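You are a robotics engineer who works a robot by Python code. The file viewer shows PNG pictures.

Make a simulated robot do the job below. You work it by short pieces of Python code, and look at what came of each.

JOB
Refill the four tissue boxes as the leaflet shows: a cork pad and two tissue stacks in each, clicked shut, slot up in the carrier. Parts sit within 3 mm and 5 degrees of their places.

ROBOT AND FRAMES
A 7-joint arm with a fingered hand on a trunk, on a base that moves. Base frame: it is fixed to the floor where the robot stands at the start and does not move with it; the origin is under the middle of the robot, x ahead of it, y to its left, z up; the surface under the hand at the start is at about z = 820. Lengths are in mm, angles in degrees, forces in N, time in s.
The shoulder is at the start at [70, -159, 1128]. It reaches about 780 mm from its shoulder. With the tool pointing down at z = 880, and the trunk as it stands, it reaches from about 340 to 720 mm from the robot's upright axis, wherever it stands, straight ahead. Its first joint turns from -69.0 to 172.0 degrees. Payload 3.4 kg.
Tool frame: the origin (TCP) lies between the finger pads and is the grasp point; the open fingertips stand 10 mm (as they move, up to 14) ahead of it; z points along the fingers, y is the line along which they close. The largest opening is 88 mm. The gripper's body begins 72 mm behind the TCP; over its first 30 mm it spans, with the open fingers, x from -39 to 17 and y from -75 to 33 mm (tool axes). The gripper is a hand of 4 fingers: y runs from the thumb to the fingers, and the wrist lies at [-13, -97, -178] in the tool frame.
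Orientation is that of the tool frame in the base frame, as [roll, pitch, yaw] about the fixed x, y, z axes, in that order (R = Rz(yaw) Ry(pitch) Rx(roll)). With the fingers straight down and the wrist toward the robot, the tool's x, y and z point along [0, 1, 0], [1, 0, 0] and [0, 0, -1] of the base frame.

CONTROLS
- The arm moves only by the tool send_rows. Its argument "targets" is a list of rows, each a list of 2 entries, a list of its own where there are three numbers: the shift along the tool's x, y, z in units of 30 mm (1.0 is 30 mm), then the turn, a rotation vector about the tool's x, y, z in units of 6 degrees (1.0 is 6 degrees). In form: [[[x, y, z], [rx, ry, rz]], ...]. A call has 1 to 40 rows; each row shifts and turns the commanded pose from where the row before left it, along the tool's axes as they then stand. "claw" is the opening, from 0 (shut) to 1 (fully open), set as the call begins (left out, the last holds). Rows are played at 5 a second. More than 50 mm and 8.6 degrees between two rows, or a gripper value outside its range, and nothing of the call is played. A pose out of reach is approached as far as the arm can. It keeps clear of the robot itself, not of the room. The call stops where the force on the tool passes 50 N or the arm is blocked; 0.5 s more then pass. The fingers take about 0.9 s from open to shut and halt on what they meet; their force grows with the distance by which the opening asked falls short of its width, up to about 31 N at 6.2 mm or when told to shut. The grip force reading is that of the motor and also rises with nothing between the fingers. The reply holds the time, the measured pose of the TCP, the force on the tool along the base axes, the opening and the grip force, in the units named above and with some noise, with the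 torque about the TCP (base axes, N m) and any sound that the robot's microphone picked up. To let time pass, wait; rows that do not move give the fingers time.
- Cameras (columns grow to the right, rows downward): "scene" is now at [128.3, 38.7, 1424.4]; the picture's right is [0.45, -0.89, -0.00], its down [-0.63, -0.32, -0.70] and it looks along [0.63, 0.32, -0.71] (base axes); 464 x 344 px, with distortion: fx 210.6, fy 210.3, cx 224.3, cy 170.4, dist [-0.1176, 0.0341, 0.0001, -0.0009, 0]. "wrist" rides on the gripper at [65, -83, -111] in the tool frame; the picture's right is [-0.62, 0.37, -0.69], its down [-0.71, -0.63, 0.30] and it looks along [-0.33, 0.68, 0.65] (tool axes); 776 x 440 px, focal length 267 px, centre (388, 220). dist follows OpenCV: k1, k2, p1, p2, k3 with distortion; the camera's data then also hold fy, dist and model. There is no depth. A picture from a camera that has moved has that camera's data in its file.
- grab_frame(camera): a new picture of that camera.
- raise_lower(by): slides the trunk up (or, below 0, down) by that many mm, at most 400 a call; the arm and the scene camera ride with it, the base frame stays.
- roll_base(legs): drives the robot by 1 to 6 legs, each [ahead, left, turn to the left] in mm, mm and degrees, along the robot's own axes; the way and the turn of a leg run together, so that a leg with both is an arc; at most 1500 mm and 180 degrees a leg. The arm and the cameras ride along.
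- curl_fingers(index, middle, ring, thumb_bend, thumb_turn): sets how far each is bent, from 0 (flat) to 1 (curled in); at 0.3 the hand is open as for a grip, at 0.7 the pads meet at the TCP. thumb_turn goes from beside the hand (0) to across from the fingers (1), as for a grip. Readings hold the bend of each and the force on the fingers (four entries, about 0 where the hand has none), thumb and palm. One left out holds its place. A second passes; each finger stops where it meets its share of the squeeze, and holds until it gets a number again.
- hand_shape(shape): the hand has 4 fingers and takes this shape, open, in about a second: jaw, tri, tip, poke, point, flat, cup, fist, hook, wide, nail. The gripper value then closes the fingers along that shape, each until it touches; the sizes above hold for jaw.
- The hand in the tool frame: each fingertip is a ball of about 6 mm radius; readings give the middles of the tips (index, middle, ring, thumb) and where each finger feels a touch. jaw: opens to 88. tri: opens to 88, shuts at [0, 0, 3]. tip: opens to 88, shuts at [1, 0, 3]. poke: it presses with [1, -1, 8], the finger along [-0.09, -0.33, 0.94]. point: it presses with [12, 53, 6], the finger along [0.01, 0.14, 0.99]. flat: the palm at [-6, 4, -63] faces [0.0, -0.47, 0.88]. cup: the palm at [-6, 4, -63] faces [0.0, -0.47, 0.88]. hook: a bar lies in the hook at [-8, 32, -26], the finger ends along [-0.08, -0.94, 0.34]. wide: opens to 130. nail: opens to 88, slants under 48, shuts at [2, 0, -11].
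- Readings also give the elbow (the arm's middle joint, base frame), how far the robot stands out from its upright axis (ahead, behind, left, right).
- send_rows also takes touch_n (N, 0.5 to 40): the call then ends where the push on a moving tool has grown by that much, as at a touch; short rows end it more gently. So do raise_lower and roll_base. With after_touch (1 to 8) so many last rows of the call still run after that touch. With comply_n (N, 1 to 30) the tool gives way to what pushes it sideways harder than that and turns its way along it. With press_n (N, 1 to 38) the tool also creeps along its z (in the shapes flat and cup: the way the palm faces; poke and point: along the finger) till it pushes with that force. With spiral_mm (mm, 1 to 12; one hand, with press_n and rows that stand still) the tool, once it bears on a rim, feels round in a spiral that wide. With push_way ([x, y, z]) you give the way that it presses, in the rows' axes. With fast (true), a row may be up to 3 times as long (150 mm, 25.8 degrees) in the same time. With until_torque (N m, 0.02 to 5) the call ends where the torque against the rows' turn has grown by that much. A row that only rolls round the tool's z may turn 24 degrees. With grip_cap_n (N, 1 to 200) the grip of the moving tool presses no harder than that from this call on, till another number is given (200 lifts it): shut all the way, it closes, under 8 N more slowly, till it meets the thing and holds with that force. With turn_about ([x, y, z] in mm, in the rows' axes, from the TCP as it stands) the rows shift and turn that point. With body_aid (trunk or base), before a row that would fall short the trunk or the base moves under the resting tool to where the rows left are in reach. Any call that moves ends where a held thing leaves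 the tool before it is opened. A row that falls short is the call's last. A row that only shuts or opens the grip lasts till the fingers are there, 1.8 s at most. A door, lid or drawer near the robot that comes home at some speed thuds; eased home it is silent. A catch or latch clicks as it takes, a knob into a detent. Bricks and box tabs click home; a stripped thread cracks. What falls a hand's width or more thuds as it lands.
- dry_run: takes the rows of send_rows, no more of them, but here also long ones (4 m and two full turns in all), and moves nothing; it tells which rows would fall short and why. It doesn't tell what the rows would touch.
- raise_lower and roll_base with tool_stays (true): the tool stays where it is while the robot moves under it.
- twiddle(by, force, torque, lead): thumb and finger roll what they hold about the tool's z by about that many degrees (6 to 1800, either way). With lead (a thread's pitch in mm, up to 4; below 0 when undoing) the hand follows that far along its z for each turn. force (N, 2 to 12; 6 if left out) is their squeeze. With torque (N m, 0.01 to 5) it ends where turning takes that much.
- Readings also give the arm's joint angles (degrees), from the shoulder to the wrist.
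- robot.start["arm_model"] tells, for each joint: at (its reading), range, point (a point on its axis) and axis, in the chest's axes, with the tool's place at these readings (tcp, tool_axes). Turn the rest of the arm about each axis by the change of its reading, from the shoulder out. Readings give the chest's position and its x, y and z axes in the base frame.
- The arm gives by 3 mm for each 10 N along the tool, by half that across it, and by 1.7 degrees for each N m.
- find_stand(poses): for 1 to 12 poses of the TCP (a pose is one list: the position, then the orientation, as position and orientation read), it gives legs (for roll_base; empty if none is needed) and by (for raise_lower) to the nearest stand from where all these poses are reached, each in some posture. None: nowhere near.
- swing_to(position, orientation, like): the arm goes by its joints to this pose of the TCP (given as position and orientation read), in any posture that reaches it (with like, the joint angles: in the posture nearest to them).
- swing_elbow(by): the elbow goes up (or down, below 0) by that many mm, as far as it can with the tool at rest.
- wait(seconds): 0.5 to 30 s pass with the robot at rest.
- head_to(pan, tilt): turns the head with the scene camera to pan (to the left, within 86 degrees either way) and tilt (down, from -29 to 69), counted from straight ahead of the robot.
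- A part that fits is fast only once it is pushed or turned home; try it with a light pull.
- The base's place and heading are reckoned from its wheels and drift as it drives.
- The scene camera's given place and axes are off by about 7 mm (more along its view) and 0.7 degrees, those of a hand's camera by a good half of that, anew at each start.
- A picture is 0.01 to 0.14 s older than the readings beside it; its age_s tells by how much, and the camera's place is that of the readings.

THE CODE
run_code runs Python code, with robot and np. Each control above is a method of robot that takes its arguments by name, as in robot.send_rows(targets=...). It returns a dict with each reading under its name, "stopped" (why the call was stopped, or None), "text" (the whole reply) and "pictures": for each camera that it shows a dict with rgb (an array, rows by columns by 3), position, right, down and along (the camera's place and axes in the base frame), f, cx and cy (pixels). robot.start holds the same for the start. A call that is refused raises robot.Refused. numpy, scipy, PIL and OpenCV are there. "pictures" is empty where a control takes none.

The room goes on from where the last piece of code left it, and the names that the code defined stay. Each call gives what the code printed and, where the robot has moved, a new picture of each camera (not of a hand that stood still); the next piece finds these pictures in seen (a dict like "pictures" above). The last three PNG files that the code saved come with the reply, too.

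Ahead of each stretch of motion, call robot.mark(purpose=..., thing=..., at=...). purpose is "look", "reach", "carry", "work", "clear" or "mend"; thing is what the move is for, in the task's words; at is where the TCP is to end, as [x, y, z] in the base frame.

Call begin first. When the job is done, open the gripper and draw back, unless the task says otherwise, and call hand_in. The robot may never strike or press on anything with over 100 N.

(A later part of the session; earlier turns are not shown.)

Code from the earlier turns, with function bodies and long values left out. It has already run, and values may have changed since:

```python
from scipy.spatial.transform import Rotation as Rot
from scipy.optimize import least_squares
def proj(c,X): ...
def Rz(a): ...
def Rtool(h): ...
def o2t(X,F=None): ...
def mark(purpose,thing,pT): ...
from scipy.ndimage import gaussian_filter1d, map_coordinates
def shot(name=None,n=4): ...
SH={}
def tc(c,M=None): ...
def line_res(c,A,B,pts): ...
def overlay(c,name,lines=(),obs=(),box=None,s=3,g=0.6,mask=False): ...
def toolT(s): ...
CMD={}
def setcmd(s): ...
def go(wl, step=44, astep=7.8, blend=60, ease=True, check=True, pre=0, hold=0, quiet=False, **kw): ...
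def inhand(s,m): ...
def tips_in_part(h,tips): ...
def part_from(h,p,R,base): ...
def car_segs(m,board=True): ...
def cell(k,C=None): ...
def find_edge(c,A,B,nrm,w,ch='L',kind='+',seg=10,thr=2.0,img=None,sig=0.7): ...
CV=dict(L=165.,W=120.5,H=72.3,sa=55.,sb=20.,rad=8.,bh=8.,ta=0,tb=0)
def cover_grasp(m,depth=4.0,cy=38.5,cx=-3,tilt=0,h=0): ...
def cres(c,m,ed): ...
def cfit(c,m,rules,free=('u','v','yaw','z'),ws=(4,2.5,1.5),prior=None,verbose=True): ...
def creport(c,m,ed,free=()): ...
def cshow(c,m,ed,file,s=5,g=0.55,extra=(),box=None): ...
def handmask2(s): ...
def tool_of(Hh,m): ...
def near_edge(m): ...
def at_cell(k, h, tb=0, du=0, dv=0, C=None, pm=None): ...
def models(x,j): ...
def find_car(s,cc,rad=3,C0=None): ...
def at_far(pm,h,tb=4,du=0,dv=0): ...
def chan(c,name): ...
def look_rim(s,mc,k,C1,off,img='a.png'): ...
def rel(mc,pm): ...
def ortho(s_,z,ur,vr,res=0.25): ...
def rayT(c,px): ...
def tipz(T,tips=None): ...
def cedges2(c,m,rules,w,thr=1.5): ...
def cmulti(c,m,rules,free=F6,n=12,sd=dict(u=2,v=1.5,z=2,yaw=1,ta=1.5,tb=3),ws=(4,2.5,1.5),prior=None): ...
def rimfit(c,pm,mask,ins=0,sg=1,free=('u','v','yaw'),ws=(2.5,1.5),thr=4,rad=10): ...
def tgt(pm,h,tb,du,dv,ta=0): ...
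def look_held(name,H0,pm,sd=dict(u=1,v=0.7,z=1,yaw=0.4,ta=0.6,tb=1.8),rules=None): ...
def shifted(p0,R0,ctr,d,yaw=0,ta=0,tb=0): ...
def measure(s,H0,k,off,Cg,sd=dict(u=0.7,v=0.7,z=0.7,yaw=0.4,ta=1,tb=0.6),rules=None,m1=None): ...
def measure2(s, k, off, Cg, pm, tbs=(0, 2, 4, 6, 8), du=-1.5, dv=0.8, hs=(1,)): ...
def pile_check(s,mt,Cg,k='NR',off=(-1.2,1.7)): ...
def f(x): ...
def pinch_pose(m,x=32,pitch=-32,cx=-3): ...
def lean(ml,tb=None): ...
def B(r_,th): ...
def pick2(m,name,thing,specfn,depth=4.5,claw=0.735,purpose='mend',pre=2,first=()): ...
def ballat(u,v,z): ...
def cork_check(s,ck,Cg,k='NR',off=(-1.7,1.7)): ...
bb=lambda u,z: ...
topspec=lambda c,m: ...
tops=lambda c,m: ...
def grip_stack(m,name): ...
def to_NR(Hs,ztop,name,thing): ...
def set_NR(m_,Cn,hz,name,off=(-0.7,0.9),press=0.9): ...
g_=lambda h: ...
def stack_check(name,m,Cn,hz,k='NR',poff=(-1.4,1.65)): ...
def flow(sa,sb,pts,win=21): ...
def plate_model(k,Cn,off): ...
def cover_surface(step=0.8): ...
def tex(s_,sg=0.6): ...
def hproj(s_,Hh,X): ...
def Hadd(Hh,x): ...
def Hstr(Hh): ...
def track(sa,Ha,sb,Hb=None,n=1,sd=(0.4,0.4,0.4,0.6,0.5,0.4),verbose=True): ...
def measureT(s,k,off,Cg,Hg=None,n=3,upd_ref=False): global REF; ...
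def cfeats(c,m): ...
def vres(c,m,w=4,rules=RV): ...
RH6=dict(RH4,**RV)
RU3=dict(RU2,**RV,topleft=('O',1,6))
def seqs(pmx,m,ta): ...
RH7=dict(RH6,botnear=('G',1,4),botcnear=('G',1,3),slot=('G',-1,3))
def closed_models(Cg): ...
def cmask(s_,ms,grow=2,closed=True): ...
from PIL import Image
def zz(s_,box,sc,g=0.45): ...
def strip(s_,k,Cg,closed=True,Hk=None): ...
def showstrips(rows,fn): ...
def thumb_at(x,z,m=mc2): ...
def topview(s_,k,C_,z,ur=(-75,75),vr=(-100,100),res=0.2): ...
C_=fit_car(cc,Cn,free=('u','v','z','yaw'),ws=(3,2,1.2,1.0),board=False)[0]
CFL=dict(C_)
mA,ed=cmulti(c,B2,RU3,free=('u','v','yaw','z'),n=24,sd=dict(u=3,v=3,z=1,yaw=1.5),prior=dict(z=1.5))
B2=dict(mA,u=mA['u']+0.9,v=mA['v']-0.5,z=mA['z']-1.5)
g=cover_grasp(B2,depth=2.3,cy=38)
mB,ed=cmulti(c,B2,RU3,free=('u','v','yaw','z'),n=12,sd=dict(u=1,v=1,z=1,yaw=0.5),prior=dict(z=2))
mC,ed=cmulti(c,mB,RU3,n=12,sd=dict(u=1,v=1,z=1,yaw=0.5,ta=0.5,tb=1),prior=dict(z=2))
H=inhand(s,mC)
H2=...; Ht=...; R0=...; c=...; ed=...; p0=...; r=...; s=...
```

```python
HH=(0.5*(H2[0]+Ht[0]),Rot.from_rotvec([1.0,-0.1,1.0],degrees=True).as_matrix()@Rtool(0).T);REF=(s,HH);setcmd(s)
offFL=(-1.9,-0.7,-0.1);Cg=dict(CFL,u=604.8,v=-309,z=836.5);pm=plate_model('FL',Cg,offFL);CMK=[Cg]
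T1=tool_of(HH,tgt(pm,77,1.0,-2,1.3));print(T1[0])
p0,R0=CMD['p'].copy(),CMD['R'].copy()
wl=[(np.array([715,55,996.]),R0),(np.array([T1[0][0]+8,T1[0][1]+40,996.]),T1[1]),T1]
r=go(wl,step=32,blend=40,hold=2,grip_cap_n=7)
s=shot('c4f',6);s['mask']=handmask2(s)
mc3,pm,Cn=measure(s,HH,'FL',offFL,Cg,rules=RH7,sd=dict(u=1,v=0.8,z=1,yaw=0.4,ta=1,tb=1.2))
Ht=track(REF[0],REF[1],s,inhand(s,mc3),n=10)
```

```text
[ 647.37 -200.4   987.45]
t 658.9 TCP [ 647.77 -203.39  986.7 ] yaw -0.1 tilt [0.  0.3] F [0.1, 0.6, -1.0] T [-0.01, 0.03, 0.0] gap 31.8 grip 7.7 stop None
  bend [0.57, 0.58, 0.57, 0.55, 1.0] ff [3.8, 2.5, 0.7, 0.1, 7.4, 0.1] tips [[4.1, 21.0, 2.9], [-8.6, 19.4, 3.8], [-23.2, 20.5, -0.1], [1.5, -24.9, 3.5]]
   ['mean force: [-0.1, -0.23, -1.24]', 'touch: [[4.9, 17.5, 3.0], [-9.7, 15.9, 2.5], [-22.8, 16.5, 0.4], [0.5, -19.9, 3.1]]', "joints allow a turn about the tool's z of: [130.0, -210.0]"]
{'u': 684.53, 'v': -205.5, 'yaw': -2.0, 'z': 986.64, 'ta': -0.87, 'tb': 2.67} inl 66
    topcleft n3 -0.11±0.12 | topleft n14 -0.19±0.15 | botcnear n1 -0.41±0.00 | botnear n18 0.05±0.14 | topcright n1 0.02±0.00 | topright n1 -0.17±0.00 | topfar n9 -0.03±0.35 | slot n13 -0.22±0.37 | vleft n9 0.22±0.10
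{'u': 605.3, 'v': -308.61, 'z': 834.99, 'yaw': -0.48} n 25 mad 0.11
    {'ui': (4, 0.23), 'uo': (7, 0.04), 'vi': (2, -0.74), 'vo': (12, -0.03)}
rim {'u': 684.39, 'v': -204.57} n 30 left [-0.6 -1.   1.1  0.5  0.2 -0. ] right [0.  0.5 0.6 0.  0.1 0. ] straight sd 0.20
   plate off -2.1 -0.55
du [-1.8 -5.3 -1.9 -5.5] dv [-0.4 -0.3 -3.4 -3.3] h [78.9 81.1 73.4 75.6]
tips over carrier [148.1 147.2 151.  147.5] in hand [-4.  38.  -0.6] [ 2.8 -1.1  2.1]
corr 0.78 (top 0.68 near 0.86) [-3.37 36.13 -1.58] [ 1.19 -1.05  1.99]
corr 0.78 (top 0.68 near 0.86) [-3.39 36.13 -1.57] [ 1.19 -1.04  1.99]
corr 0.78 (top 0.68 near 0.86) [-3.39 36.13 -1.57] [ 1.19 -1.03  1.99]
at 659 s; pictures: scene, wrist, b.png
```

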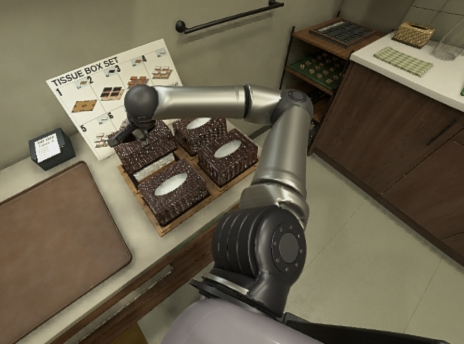

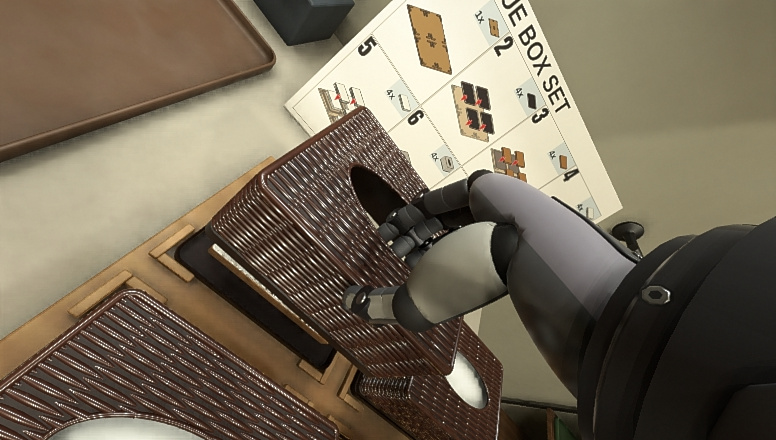

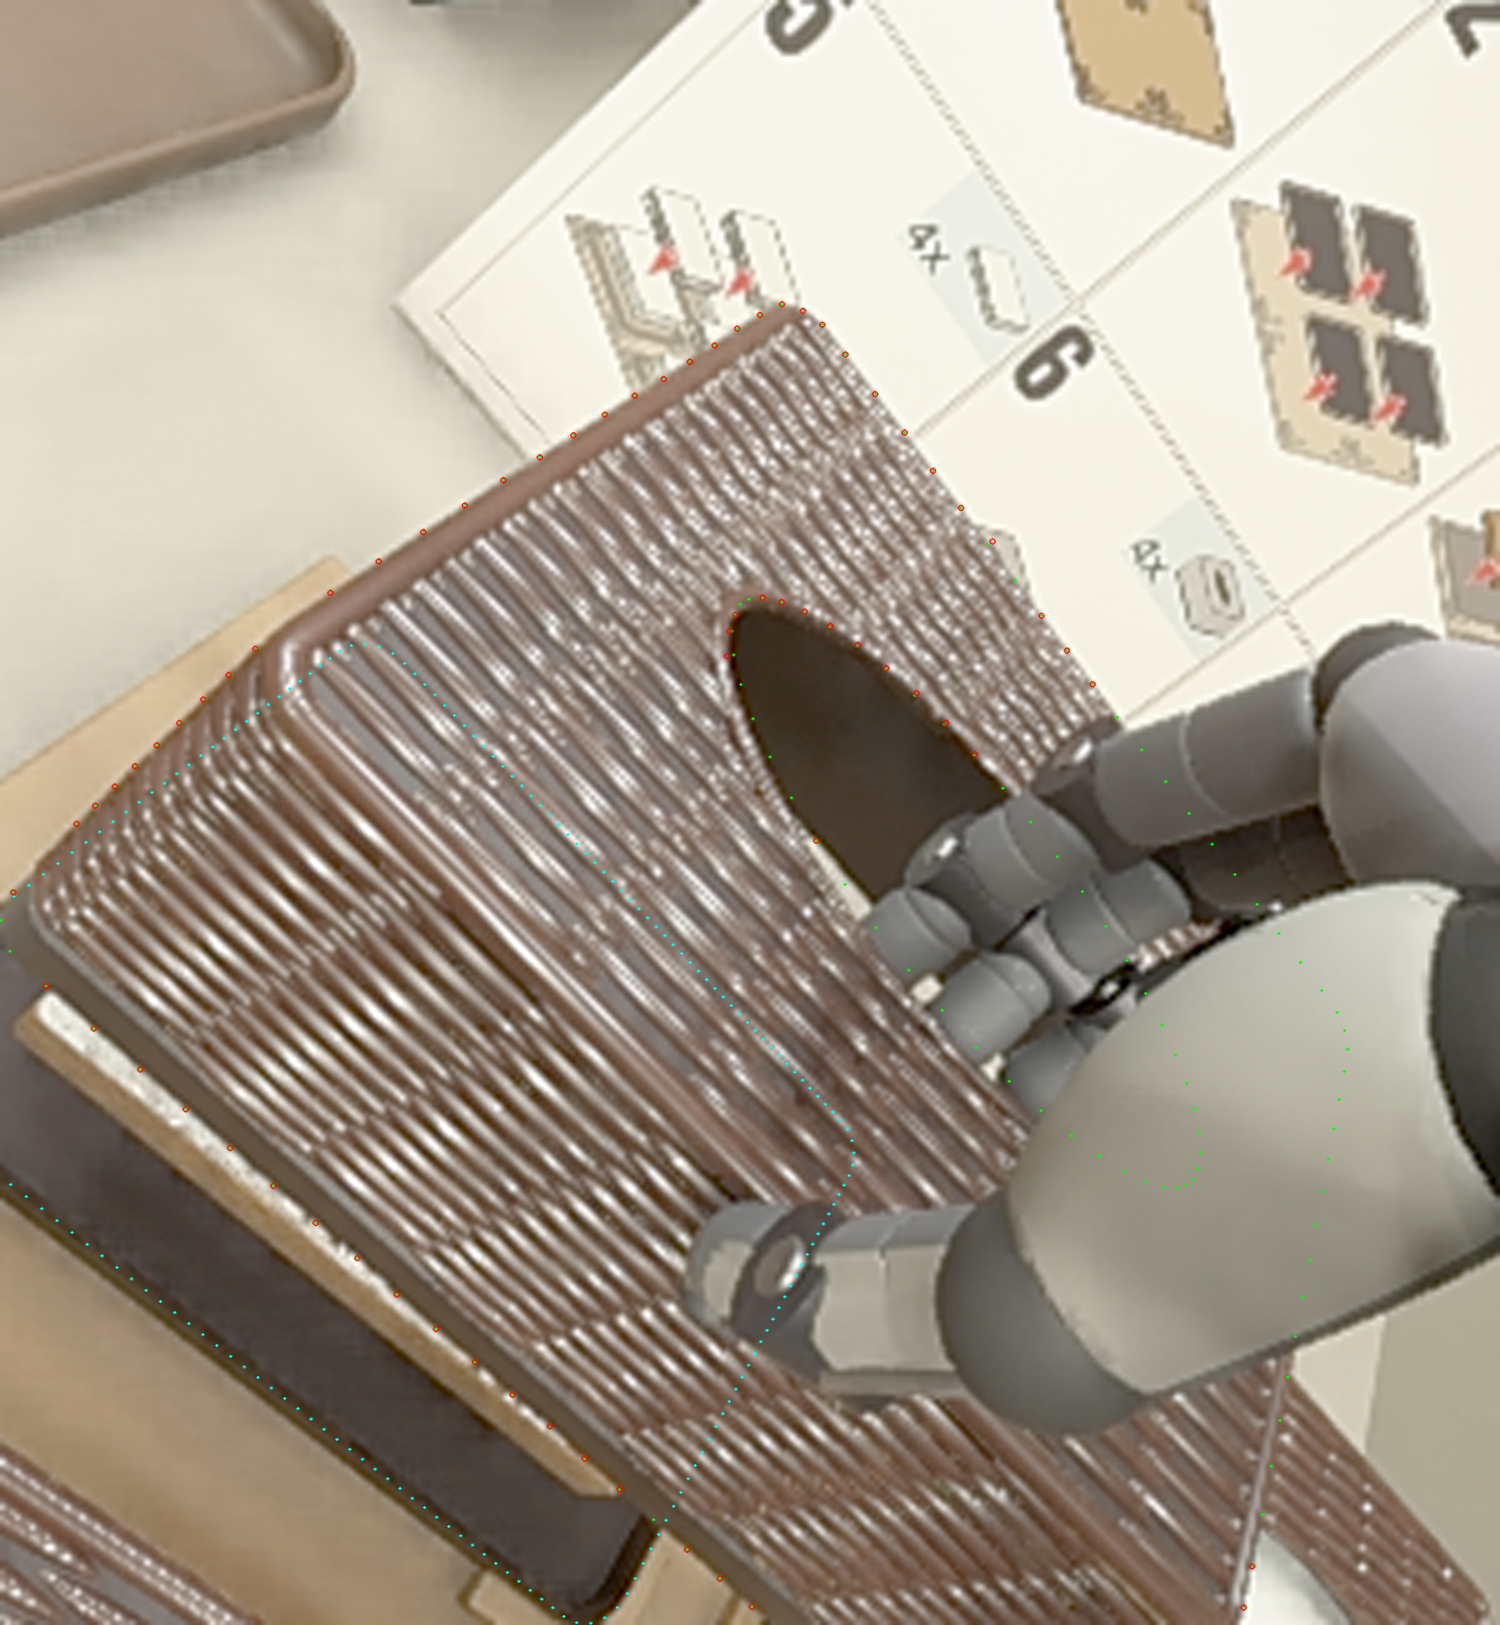

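```python
Hf=(np.array([-3.6,36.7,-1.3]),Rot.from_rotvec([1.7,-1.1,2.0],degrees=True).as_matrix()@Rtool(0).T);REF=(s,Hf);setcmd(s)
Cn=dict(Cn,z=835.6,u=605.0);pm=plate_model('FL',Cn,offFL);rel(part_from(Hf,*toolT(s),CV),pm)
Ta=tool_of(Hf,tgt(pm,68,2.5,-3,0.3,-1.2));Tb=tool_of(Hf,tgt(pm,40,4.5,-4,-0.5,-2));Tc=tool_of(Hf,tgt(pm,16,6.2,-4.5,-1.3,-2.9))
r=go([Ta,Tb,Tc],step=10,blend=5,hold=2)
s=shot('c4g',6);s['mask']=handmask2(s)
Hg,mc,pm,Cn=measureT(s,'FL',offFL,Cn,n=8)
mc2,pm,Cn=measure(s,Hg,'FL',offFL,Cn,rules=RH6)
showstrips([strip(s,'FL',Cn,True,Hg)],'a.png')
```

```text
du [-1.5 -4.9 -1.6 -5. ] dv [-0.   0.  -2.9 -2.8] h [77.9 80.  74.6 76.7]
t 660.8 TCP [ 652.48 -200.66  934.3 ] yaw 1.6 tilt [-4.04 -1.92] F [-0.2, -0.2, -1.2] T [0.03, 0.07, 0.02] gap 31.8 grip 7.1 stop None
  bend [0.57, 0.57, 0.56, 0.55, 1.0] ff [3.7, 2.7, 0.9, 0.0, 7.2, 0.0] tips [[4.1, 21.0, 2.9], [-8.6, 19.4, 3.8], [-22.8, 22.2, -0.1], [0.0, -25.4, 1.7]]
   ['mean force: [0.07, -0.04, -0.77]', 'touch: [[4.6, 16.9, 2.2], [-9.3, 16.2, 3.4], [-23.0, 17.1, -0.8], [-0.3, -19.6, 3.2]]', "joints allow a turn about the tool's z of: [190.0, -200.0]"]
corr 0.84 (top 0.79 near 0.88) [-3.26 36.85 -1.05] [ 1.8  -0.66  1.05]
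corr 0.84 (top 0.79 near 0.88) [-3.27 36.84 -1.06] [ 1.8  -0.67  1.05]
corr 0.84 (top 0.79 near 0.88) [-3.27 36.85 -1.05] [ 1.8  -0.66  1.04]
{'u': 605.29, 'v': -309.01, 'z': 836.84, 'yaw': -0.41} n 24 mad 0.14
    {'ui': (4, 0.31), 'uo': (10, -0.12), 'vi': (2, -0.88), 'vo': (8, -0.03)}
rim {'u': 684.11, 'v': -204.69} n 30 left [-1.4  1.   0.  -0.4 -0.5] right [-0.3 -0.6 -0.6 -0.  -0.3 -0.5 -0.5] straight sd 0.45
   plate off -2.25 -0.37
du [-4.3 -1.  -5.  -1.7] dv [-1.5 -1.3  0.6  0.8] h [25.4 31.9 13.  19.5]
yaw-plate 1.16 ta -2.58 tb 6.02 tips over carrier [93.5 93.1 97.2 98.3]
{'u': 689.64, 'v': -202.27, 'yaw': 0.56, 'z': 932.29, 'ta': -2.62, 'tb': 6.2} inl 56
    topcleft n3 -0.17±0.16 | topleft n14 0.06±0.14 | botcnear n3 -0.07±0.21 | botnear n19 0.02±0.05 | botcright n1 -0.02±0.00 | topfar n10 0.09±0.29 | slot n4 -0.11±0.23 | vleft n3 -0.24±0.10 | vright n1 -1.04±0.00
{'u': 605.3, 'v': -309.01, 'z': 836.84, 'yaw': -0.41} n 27 mad 0.14
    {'ui': (4, 0.31), 'uo': (10, -0.12), 'vi': (2, -0.88), 'vo': (11, 0.0)}
rim {'u': 684.11, 'v': -204.77} n 32 left [-1.3  1.1  0.1 -0.2 -0.4] right [-0.3 -0.6 -0.7 -0.1 -0.3 -0.6 -0.6] straight sd 0.44
   plate off -2.25 -0.46
du [-4.2 -1.1 -4.9 -1.9] dv [-1.9 -1.7  0.   0.2] h [24.6 31.2 11.8 18.4]
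tips over carrier [93.5 93.1 97.2 98.3] in hand [-3.7 37.1 -0.1] [ 2.  -0.7  1.1]
view slope 0.25 fit near edge u -64.5, over rim 19.5
at 661 s; pictures: scene, wrist, b.png, a.png
```

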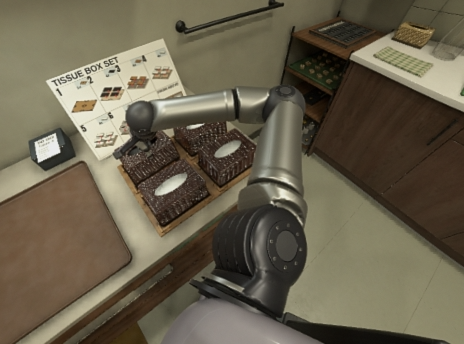

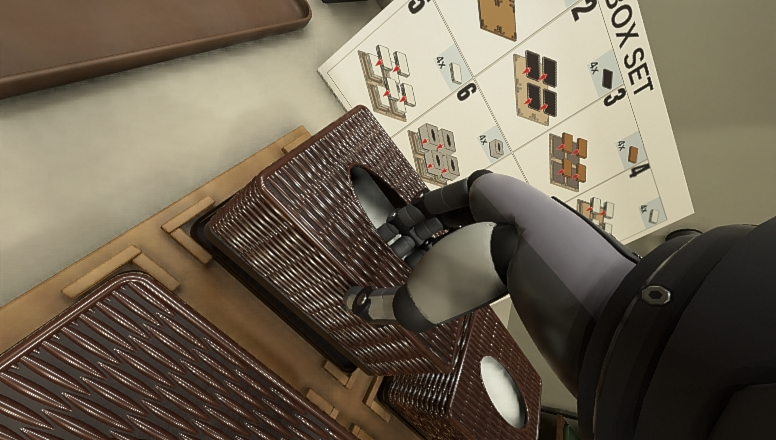

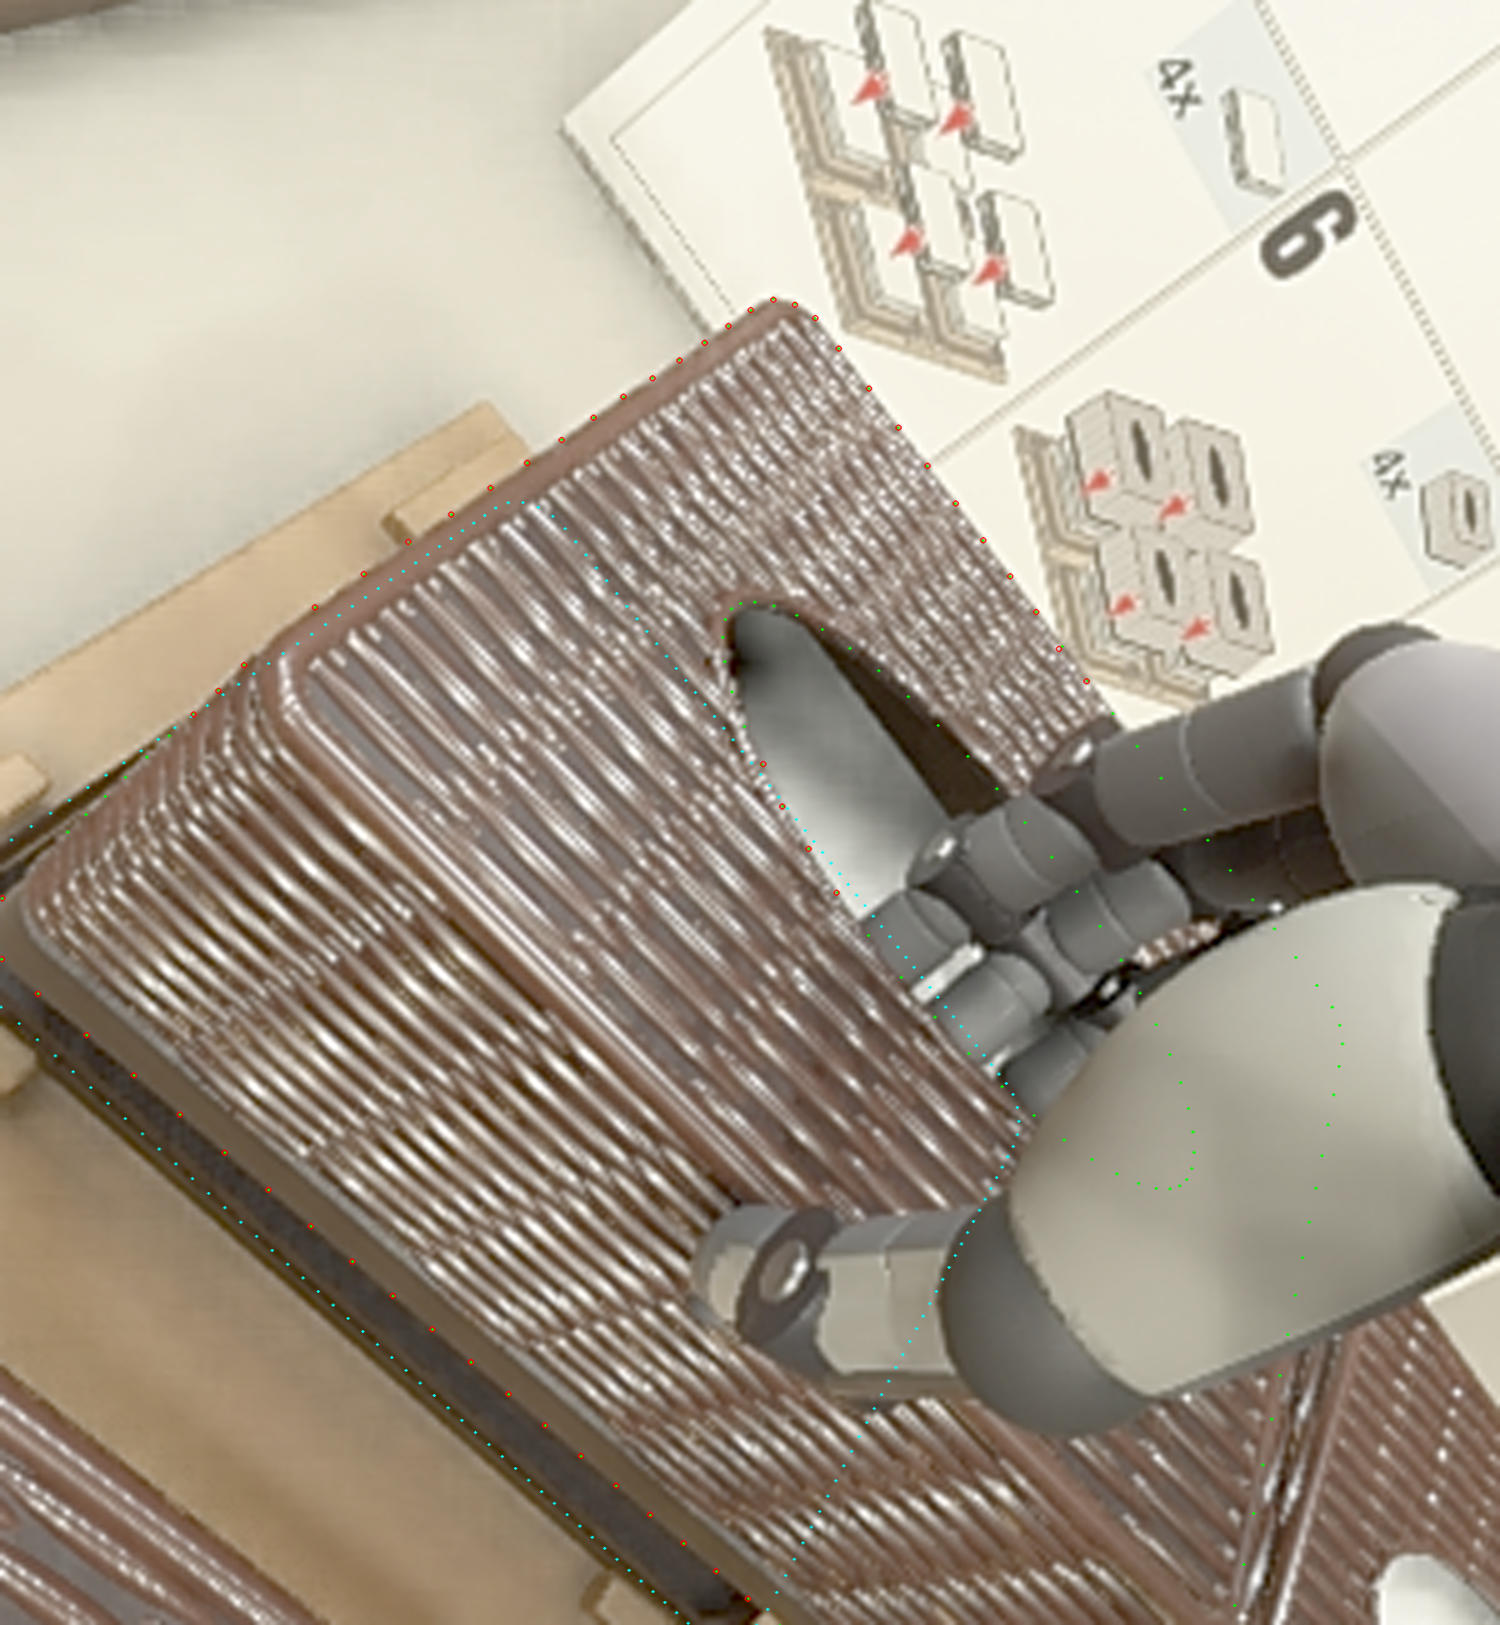

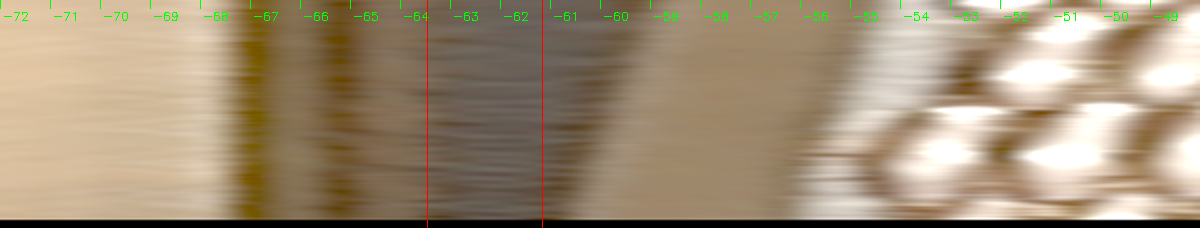

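```python
offFL=(-2.05,-0.55,-0.1);pm=plate_model('FL',Cn,offFL)
HE=(np.array([-3.5,37.0,-0.5]),Rot.from_rotvec([1.9,-0.7,1.1],degrees=True).as_matrix()@Rtool(0).T);REF=(s,HE);setcmd(s)
W_=[tool_of(HE,tgt(pm,h,tb,du,dv,ta)) for h,tb,du,dv,ta in [(14,6.2,-4.5,-1.4,-2.9),(9.6,6.2,-4.5,-1.4,-2.9),(9.5,6.2,-4.5,2.9,-2.9),(4.7,6.2,-4.0,2.7,0.1)]]
r=go(W_,step=2.8,astep=1.2,blend=0.6,hold=2)
s=shot('c4h',6);s['mask']=handmask2(s)
Hh,mc,pm,Cn=measureT(s,'FL',offFL,Cn,n=8)
mc2,pm,Cn=measure(s,Hh,'FL',offFL,Cn,rules=RH6)
```

```text
t 662.9 TCP [ 651.61 -200.41  923.2 ] yaw 0.7 tilt [-4.5   0.85] F [-0.3, 0.0, -1.3] T [0.03, 0.05, 0.01] gap 31.8 grip 6.9 stop None
  bend [0.57, 0.57, 0.56, 0.55, 1.0] ff [3.9, 2.5, 0.9, 0.0, 7.4, 0.1] tips [[4.1, 21.0, 2.9], [-8.6, 19.4, 3.8], [-22.8, 22.2, -0.1], [1.1, -25.2, 1.9]]
   ['mean force: [0.0, 0.3, -0.93]', 'touch: [[4.8, 16.9, 3.1], [-9.4, 16.7, 2.8], [-23.1, 17.1, 0.6], [-0.6, -20.3, 3.2]]', "joints allow a turn about the tool's z of: [130.0, -200.0]"]
corr 0.87 (top 0.81 near 0.92) [-3.4  37.09 -0.31] [ 2.01 -1.01  1.32]
corr 0.87 (top 0.81 near 0.92) [-3.43 37.1  -0.29] [ 2.01 -0.98  1.3 ]
corr 0.87 (top 0.81 near 0.92) [-3.43 37.1  -0.29] [ 2.01 -0.98  1.3 ]
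{'u': 603.54, 'v': -309.81, 'z': 840.46, 'yaw': -0.48} n 16 mad 0.04
    {'uo': (10, 0.01), 'vo': (6, 0.01)}
no rim
du [-2.9 -2.8 -3.7 -3.6] dv [3.2 3.2 3.2 3.2] h [12.2 12.8 -1.6 -1. ]
yaw-plate -0.01 ta -0.24 tb 6.66 tips over carrier [77.8 76.8 80.2 82.5]
{'u': 688.45, 'v': -202.54, 'yaw': -0.66, 'z': 919.66, 'ta': -0.34, 'tb': 6.71} inl 62
    topcleft n3 -0.14±0.11 | topleft n14 -0.01±0.08 | botcnear n3 0.04±0.04 | botnear n20 -0.02±0.09 | topfar n10 0.05±0.04 | slot n7 0.08±0.54 | vleft n8 0.04±0.24 | vright n1 1.35±0.00
{'u': 603.57, 'v': -309.78, 'z': 840.3, 'yaw': -0.47} n 19 mad 0.06
    {'ui': (2, 0.0), 'uo': (10, -0.01), 'vi': (1, -1.25), 'vo': (6, -0.01)}
no rim
du [-2.7 -2.9 -3.5 -3.7] dv [2.9 2.9 2.7 2.7] h [11.9 12.8 -2.  -1.1]
tips over carrier [78.  77.  80.4 82.7] in hand [-3.7 37.2  0.1] [ 2.1 -1.1  1.4]
at 663 s; pictures: scene, wrist, b.png
```

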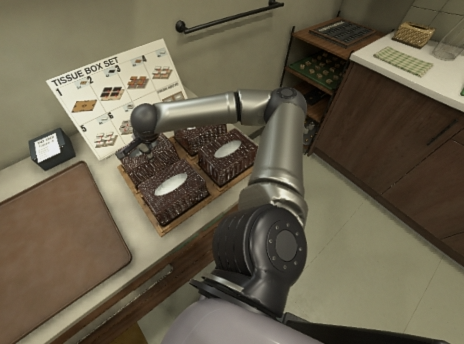

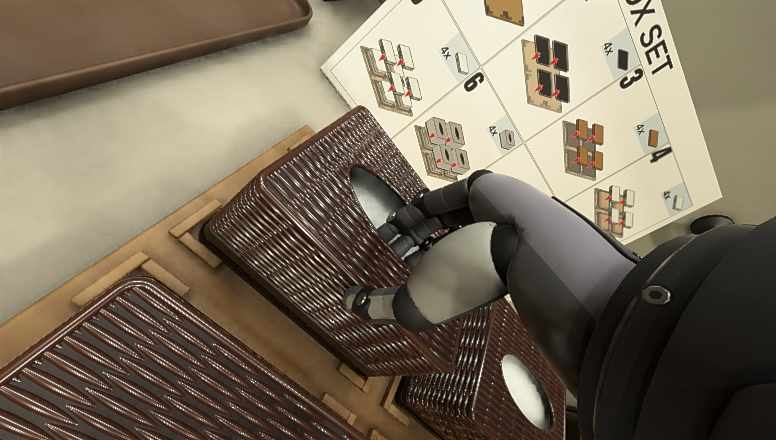

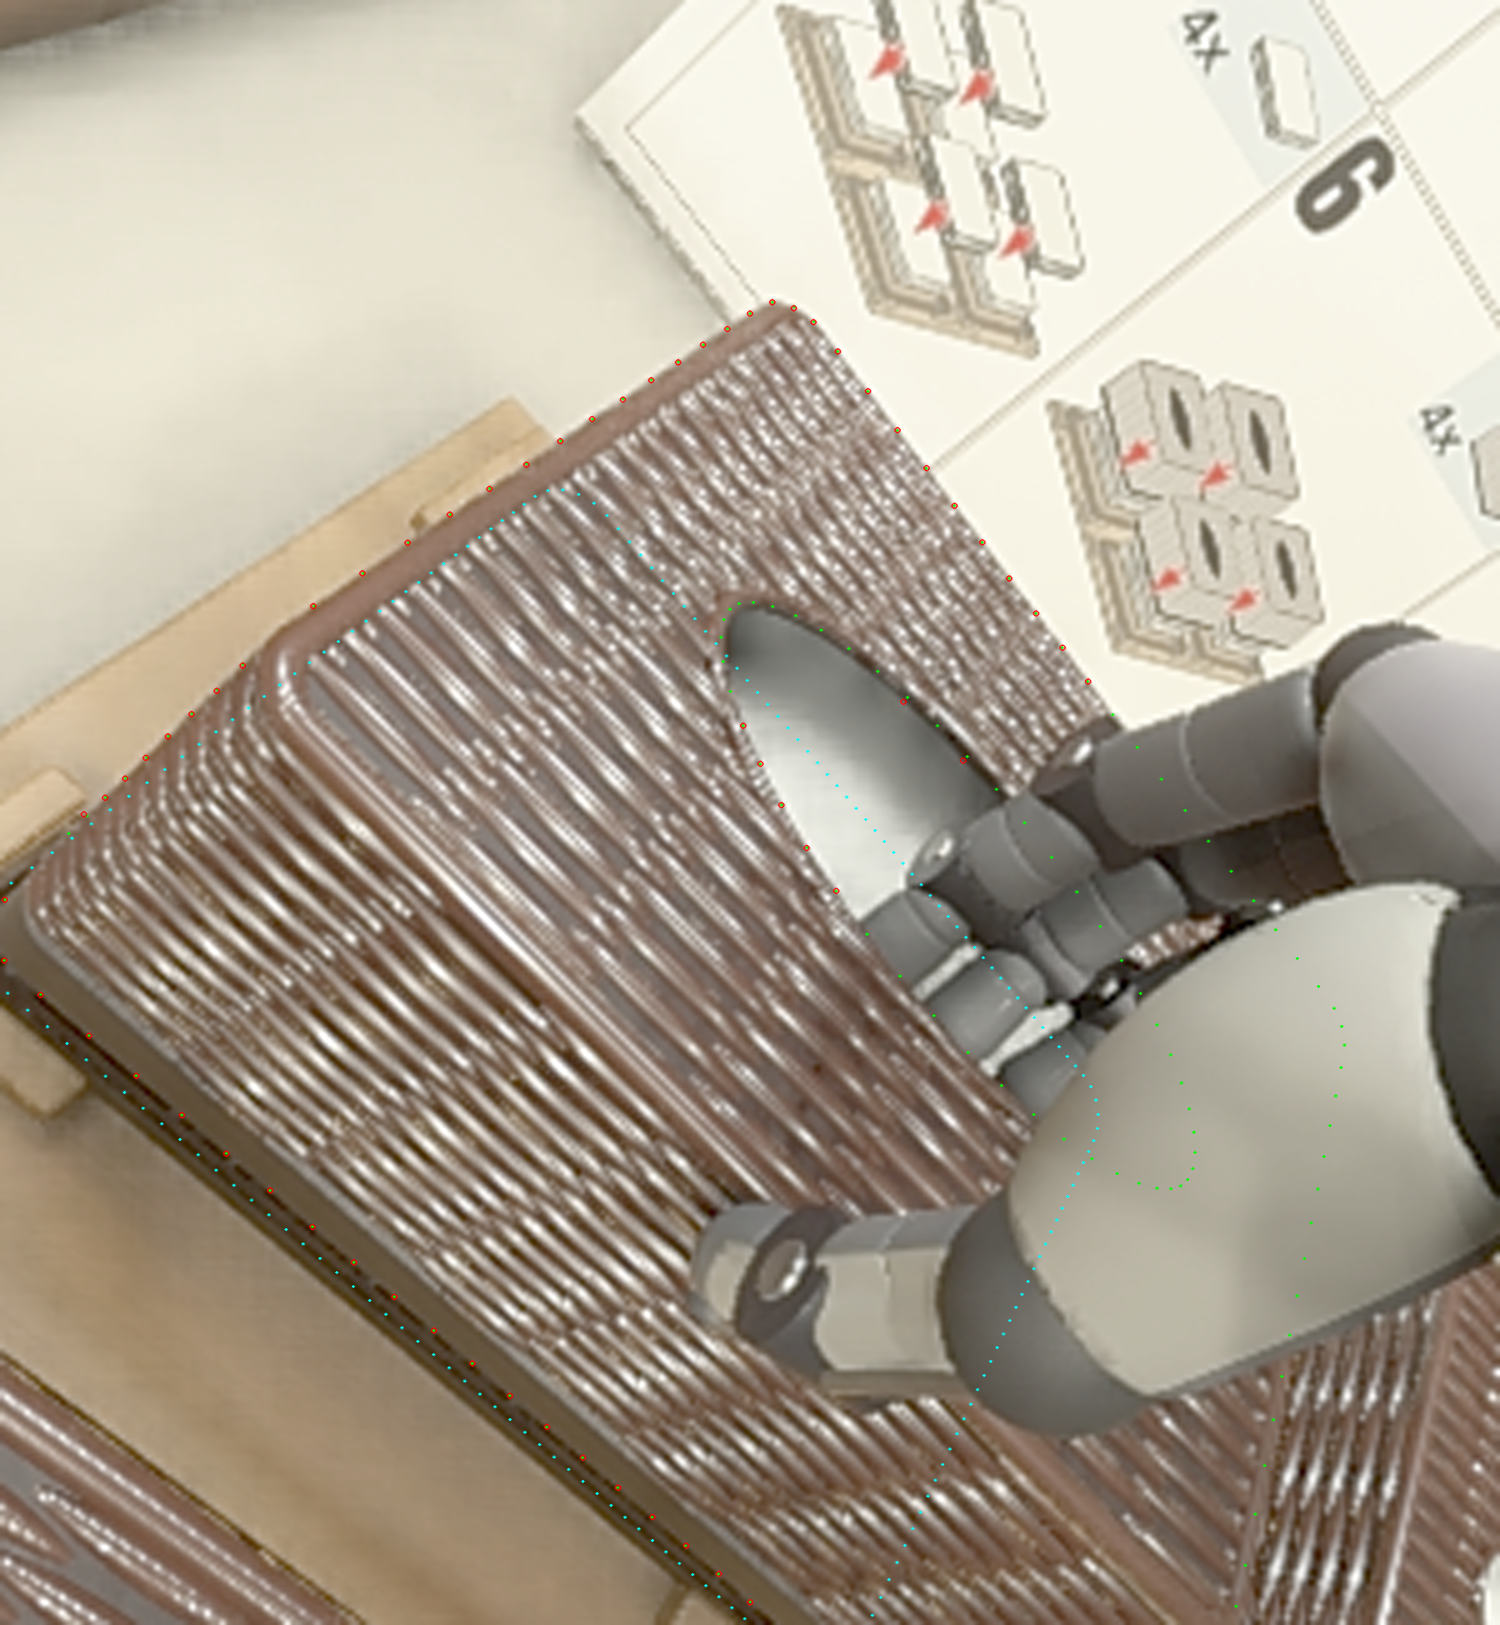

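```python
def fit_car2(cc,m,board=True,zp=None,zs=1.0,ws=(3,2,1.2,1.0),verbose=True):
    m=dict(m);m0=dict(m);im={k:chan(cc,k) for k in('L','RB')};free=('u','v','z','yaw')
    for w in ws:
        obs=[]
        for i,(A,B,n,kind,ch,tag) in enumerate(car_segs(m,board)):
            pts=find_edge(cc,A,B,n,w,ch,kind,img=im[ch],thr=2.0,seg=7 if tag[0]!='e' else 20)
            if pts: obs.append((i,np.array(pts)))
        def res(x):
            mm=dict(m,**dict(zip(free,x)));S=car_segs(mm,board)
            return np.concatenate([line_res(cc,S[i][0],S[i][1],p) for i,p in obs]+[[(mm['z']-(zp or m0['z']))*0.3/zs,(mm['yaw']+0.47)*2]])
        so=least_squares(res,[m[k] for k in free],loss='soft_l1' if w>2 else 'cauchy',f_scale=0.4);m.update(zip(free,map(float,so.x)))
    if verbose:
        S=car_segs(m,board);print({k:round(m[k],2) for k in free},'n',sum(len(p) for _,p in obs),'mad %.2f'%np.median(abs(so.fun)),{t:(lambda a:(len(a),round(float(np.median(a)),2)))(np.concatenate([line_res(cc,S[i][0],S[i][1],p)*np.sign(line_res(cc,S[i][0],S[i][1],proj(cc,S[i][0]+S[i][2]))) for i,p in obs if S[i][5]==t])) for t in sorted({S[i][5] for i,_ in obs})})
    return m,obs
C0=dict(Cn,u=604.9,v=-309,z=836.5,yaw=-0.47);CMK=[C0]
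for k_,Hk in [('c4f',Hf),('c4g',HE),('c4h',Hh)]:
    s_=SH[k_];mm=part_from(Hk,*toolT(s_),CV);cc=cmask(s_,[mm],0)
    print(k_,toolT(s_)[0].round(1),o2t(s_['r']['position']).round(1))
    for bd in (False,True):
        C1,obs=fit_car2(cc,C0,bd);rel(mm,plate_model('FL',C1,offFL))
overlay(tc(s),'b.png',[np.concatenate([np.linspace(S[0],S[1],6) for S in car_segs(C1,True)])],[(cc,0,np.concatenate([p for _,p in obs]))],s=3,g=0.6,box=(0,100,460,440))
```

```text
c4f [ 646.5 -201.5  986. ] [ 647.8 -203.4  986.7]
{'u': 605.28, 'v': -308.61, 'z': 835.12, 'yaw': -0.46} n 37 mad 0.15 {'ui': (6, 0.25), 'uo': (11, 0.04), 'vi': (4, -0.68), 'vo': (16, -0.01)}
du [-1.6 -5.  -1.6 -5.1] dv [-0.2 -0.1 -3.1 -3. ] h [78.4 80.5 75.  77.1]
{'u': 605.28, 'v': -308.61, 'z': 835.12, 'yaw': -0.46} n 37 mad 0.15 {'ui': (6, 0.25), 'uo': (11, 0.04), 'vi': (4, -0.68), 'vo': (16, -0.01)}
du [-1.6 -5.  -1.6 -5.1] dv [-0.2 -0.1 -3.1 -3. ] h [78.4 80.5 75.  77.1]
c4g [ 652.5 -199.6  934.9] [ 652.5 -200.7  934.3]
{'u': 605.27, 'v': -308.99, 'z': 836.78, 'yaw': -0.41} n 39 mad 0.21 {'ui': (6, 0.41), 'uo': (16, -0.15), 'vi': (3, -0.95), 'vo': (14, -0.02)}
du [-4.1 -0.9 -4.8 -1.6] dv [-1.9 -1.7  0.1  0.3] h [25.  31.6 12.3 18.9]
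{'u': 605.25, 'v': -309.01, 'z': 836.91, 'yaw': -0.41} n 40 mad 0.21 {'ui': (6, 0.41), 'uo': (16, -0.15), 'vi': (4, -0.89), 'vo': (14, -0.02)}
du [-4.1 -0.9 -4.8 -1.6] dv [-1.9 -1.7  0.1  0.3] h [24.8 31.5 12.2 18.8]
c4h [ 651.3 -199.3  922.8] [ 651.6 -200.4  923.2]
{'u': 604.45, 'v': -309.11, 'z': 835.6, 'yaw': -0.45} n 34 mad 0.18 {'ui': (6, 0.35), 'uo': (15, -0.21), 'vi': (1, -0.91), 'vo': (12, -0.03)}
du [-3.7 -3.7 -4.5 -4.5] dv [2.5 2.5 2.4 2.4] h [17.  17.6  3.3  3.9]
{'u': 604.45, 'v': -309.11, 'z': 835.6, 'yaw': -0.45} n 34 mad 0.18 {'ui': (6, 0.35), 'uo': (15, -0.21), 'vi': (1, -0.91), 'vo': (12, -0.03)}
du [-3.7 -3.7 -4.5 -4.5] dv [2.5 2.5 2.4 2.4] h [17.  17.6  3.3  3.9]
at 663 s; pictures: b.png
```

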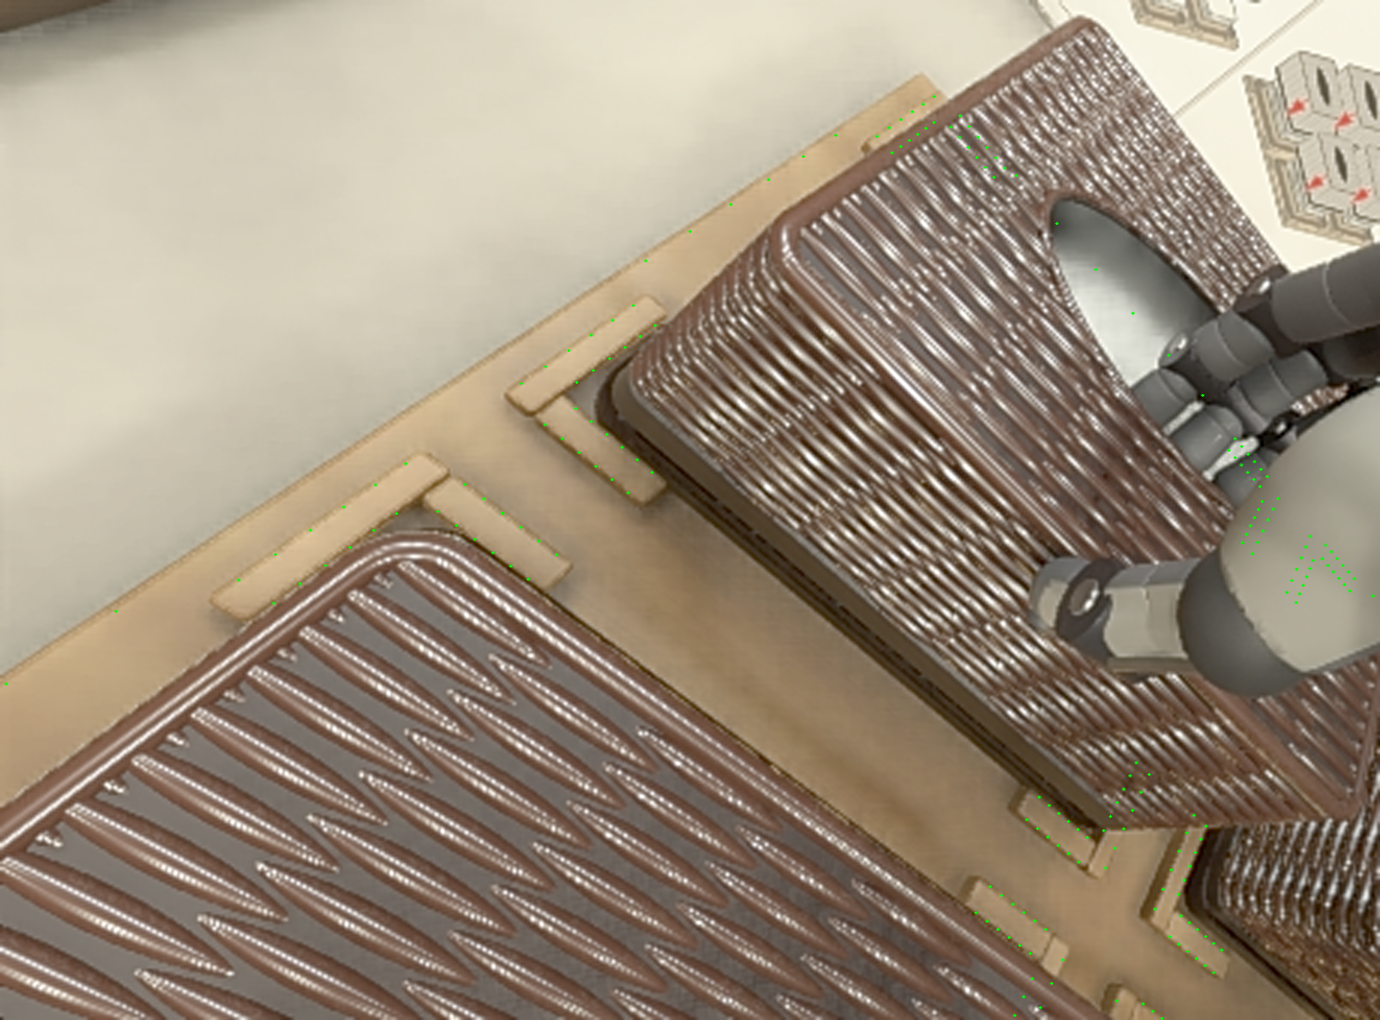

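```python
Cn=C1;pm=plate_model('FL',Cn,offFL)
HE=(0.5*(Hh[0]+inhand(s,mc2)[0]),Hh[1]);REF=(s,HE);setcmd(s)
W_=[tool_of(HE,tgt(pm,h,tb,du,dv,ta)) for h,tb,du,dv,ta in [(3.9,6.0,0.4,1.7,0),(3.6,0.9,0.3,1.5,0)]]
r=go(W_,step=2.4,astep=1.2,blend=0.6,hold=2)
s=shot('c4i',8);s['mask']=handmask2(s)
Hi=track(REF[0],REF[1],s,n=6);mi=part_from(Hi,*toolT(s),CV);cc=cmask(s,[mi],0)
Cn,obs=fit_car2(cc,Cn,False,zp=836.3);pm=plate_model('FL',Cn,offFL);rel(mi,pm);print((tipz(toolT(s))-Cn['z']).round(1))
def strip(s_,k,C_):
    c_=tc(s_);u,v,y=cell(k,C_);us=np.arange(-72,-48,0.1);vs=np.arange(0,55,0.5)
    U,V=np.meshgrid(us,vs);X=np.c_[U.ravel(),V.ravel(),np.zeros(U.size)]@Rz(y).T+[u,v,C_['z']+6]
    q=proj(c_,X);im=np.stack([map_coordinates(s_['rgb'][...,i].astype(float),[q[:,1],q[:,0]],order=3) for i in range(3)],1).reshape(len(vs),len(us),3)
    cam=(c_['position']-[u,v,C_['z']+6])@Rz(y);print('view slope %.2f'%((-63-cam[0])/cam[2]))
    return (np.clip((im.clip(0,255)/255)**0.45*1.4,0,1)*255).astype(np.uint8)
showstrips([strip(s,'FL',Cn)],'a.png')
Image.fromarray(np.hstack([zz(s,(160,180,270,290),7),zz(s,(290,310,400,420),7)])).save('b.png')
```

```text
t 665.0 TCP [ 647.99 -201.48  915.  ] yaw 0.6 tilt [1.29 0.81] F [-0.1, -0.3, -1.8] T [0.0, 0.07, 0.05] gap 31.9 grip 7.0 stop None
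  bend [0.57, 0.57, 0.56, 0.55, 1.0] ff [3.8, 2.4, 0.8, 0.0, 7.3, 0.0] tips [[4.1, 21.0, 2.9], [-8.1, 20.3, 2.3], [-22.8, 22.2, -0.1], [1.1, -25.2, 1.9]]
   ['mean force: [-0.24, -0.22, -1.26]', 'touch: [[4.8, 16.7, 2.7], [-9.8, 16.6, 3.4], [-22.8, 18.0, -0.3], [-0.2, -20.0, 2.7]]', "joints allow a turn about the tool's z of: [120.0, -210.0]"]
corr 0.80 (top 0.81 near 0.79) [-3.18 37.34  0.5 ] [ 2.69 -0.76  1.32]
corr 0.80 (top 0.81 near 0.79) [-3.2  37.34  0.51] [ 2.69 -0.76  1.32]
corr 0.80 (top 0.81 near 0.79) [-3.21 37.34  0.52] [ 2.69 -0.75  1.32]
{'u': 605.85, 'v': -308.18, 'z': 835.7, 'yaw': -0.46} n 30 mad 0.15 {'ui': (6, 0.29), 'uo': (8, 0.08), 'vi': (2, -0.98), 'vo': (14, -0.04)}
du [-0.5 -0.4 -0.6 -0.4] dv [2.4 2.4 2.5 2.5] h [6.1 5.8 3.  2.7]
[76.2 76.6 78.8 76.2]
view slope 0.35
at 665 s; pictures: scene, wrist, a.png, b.png
```

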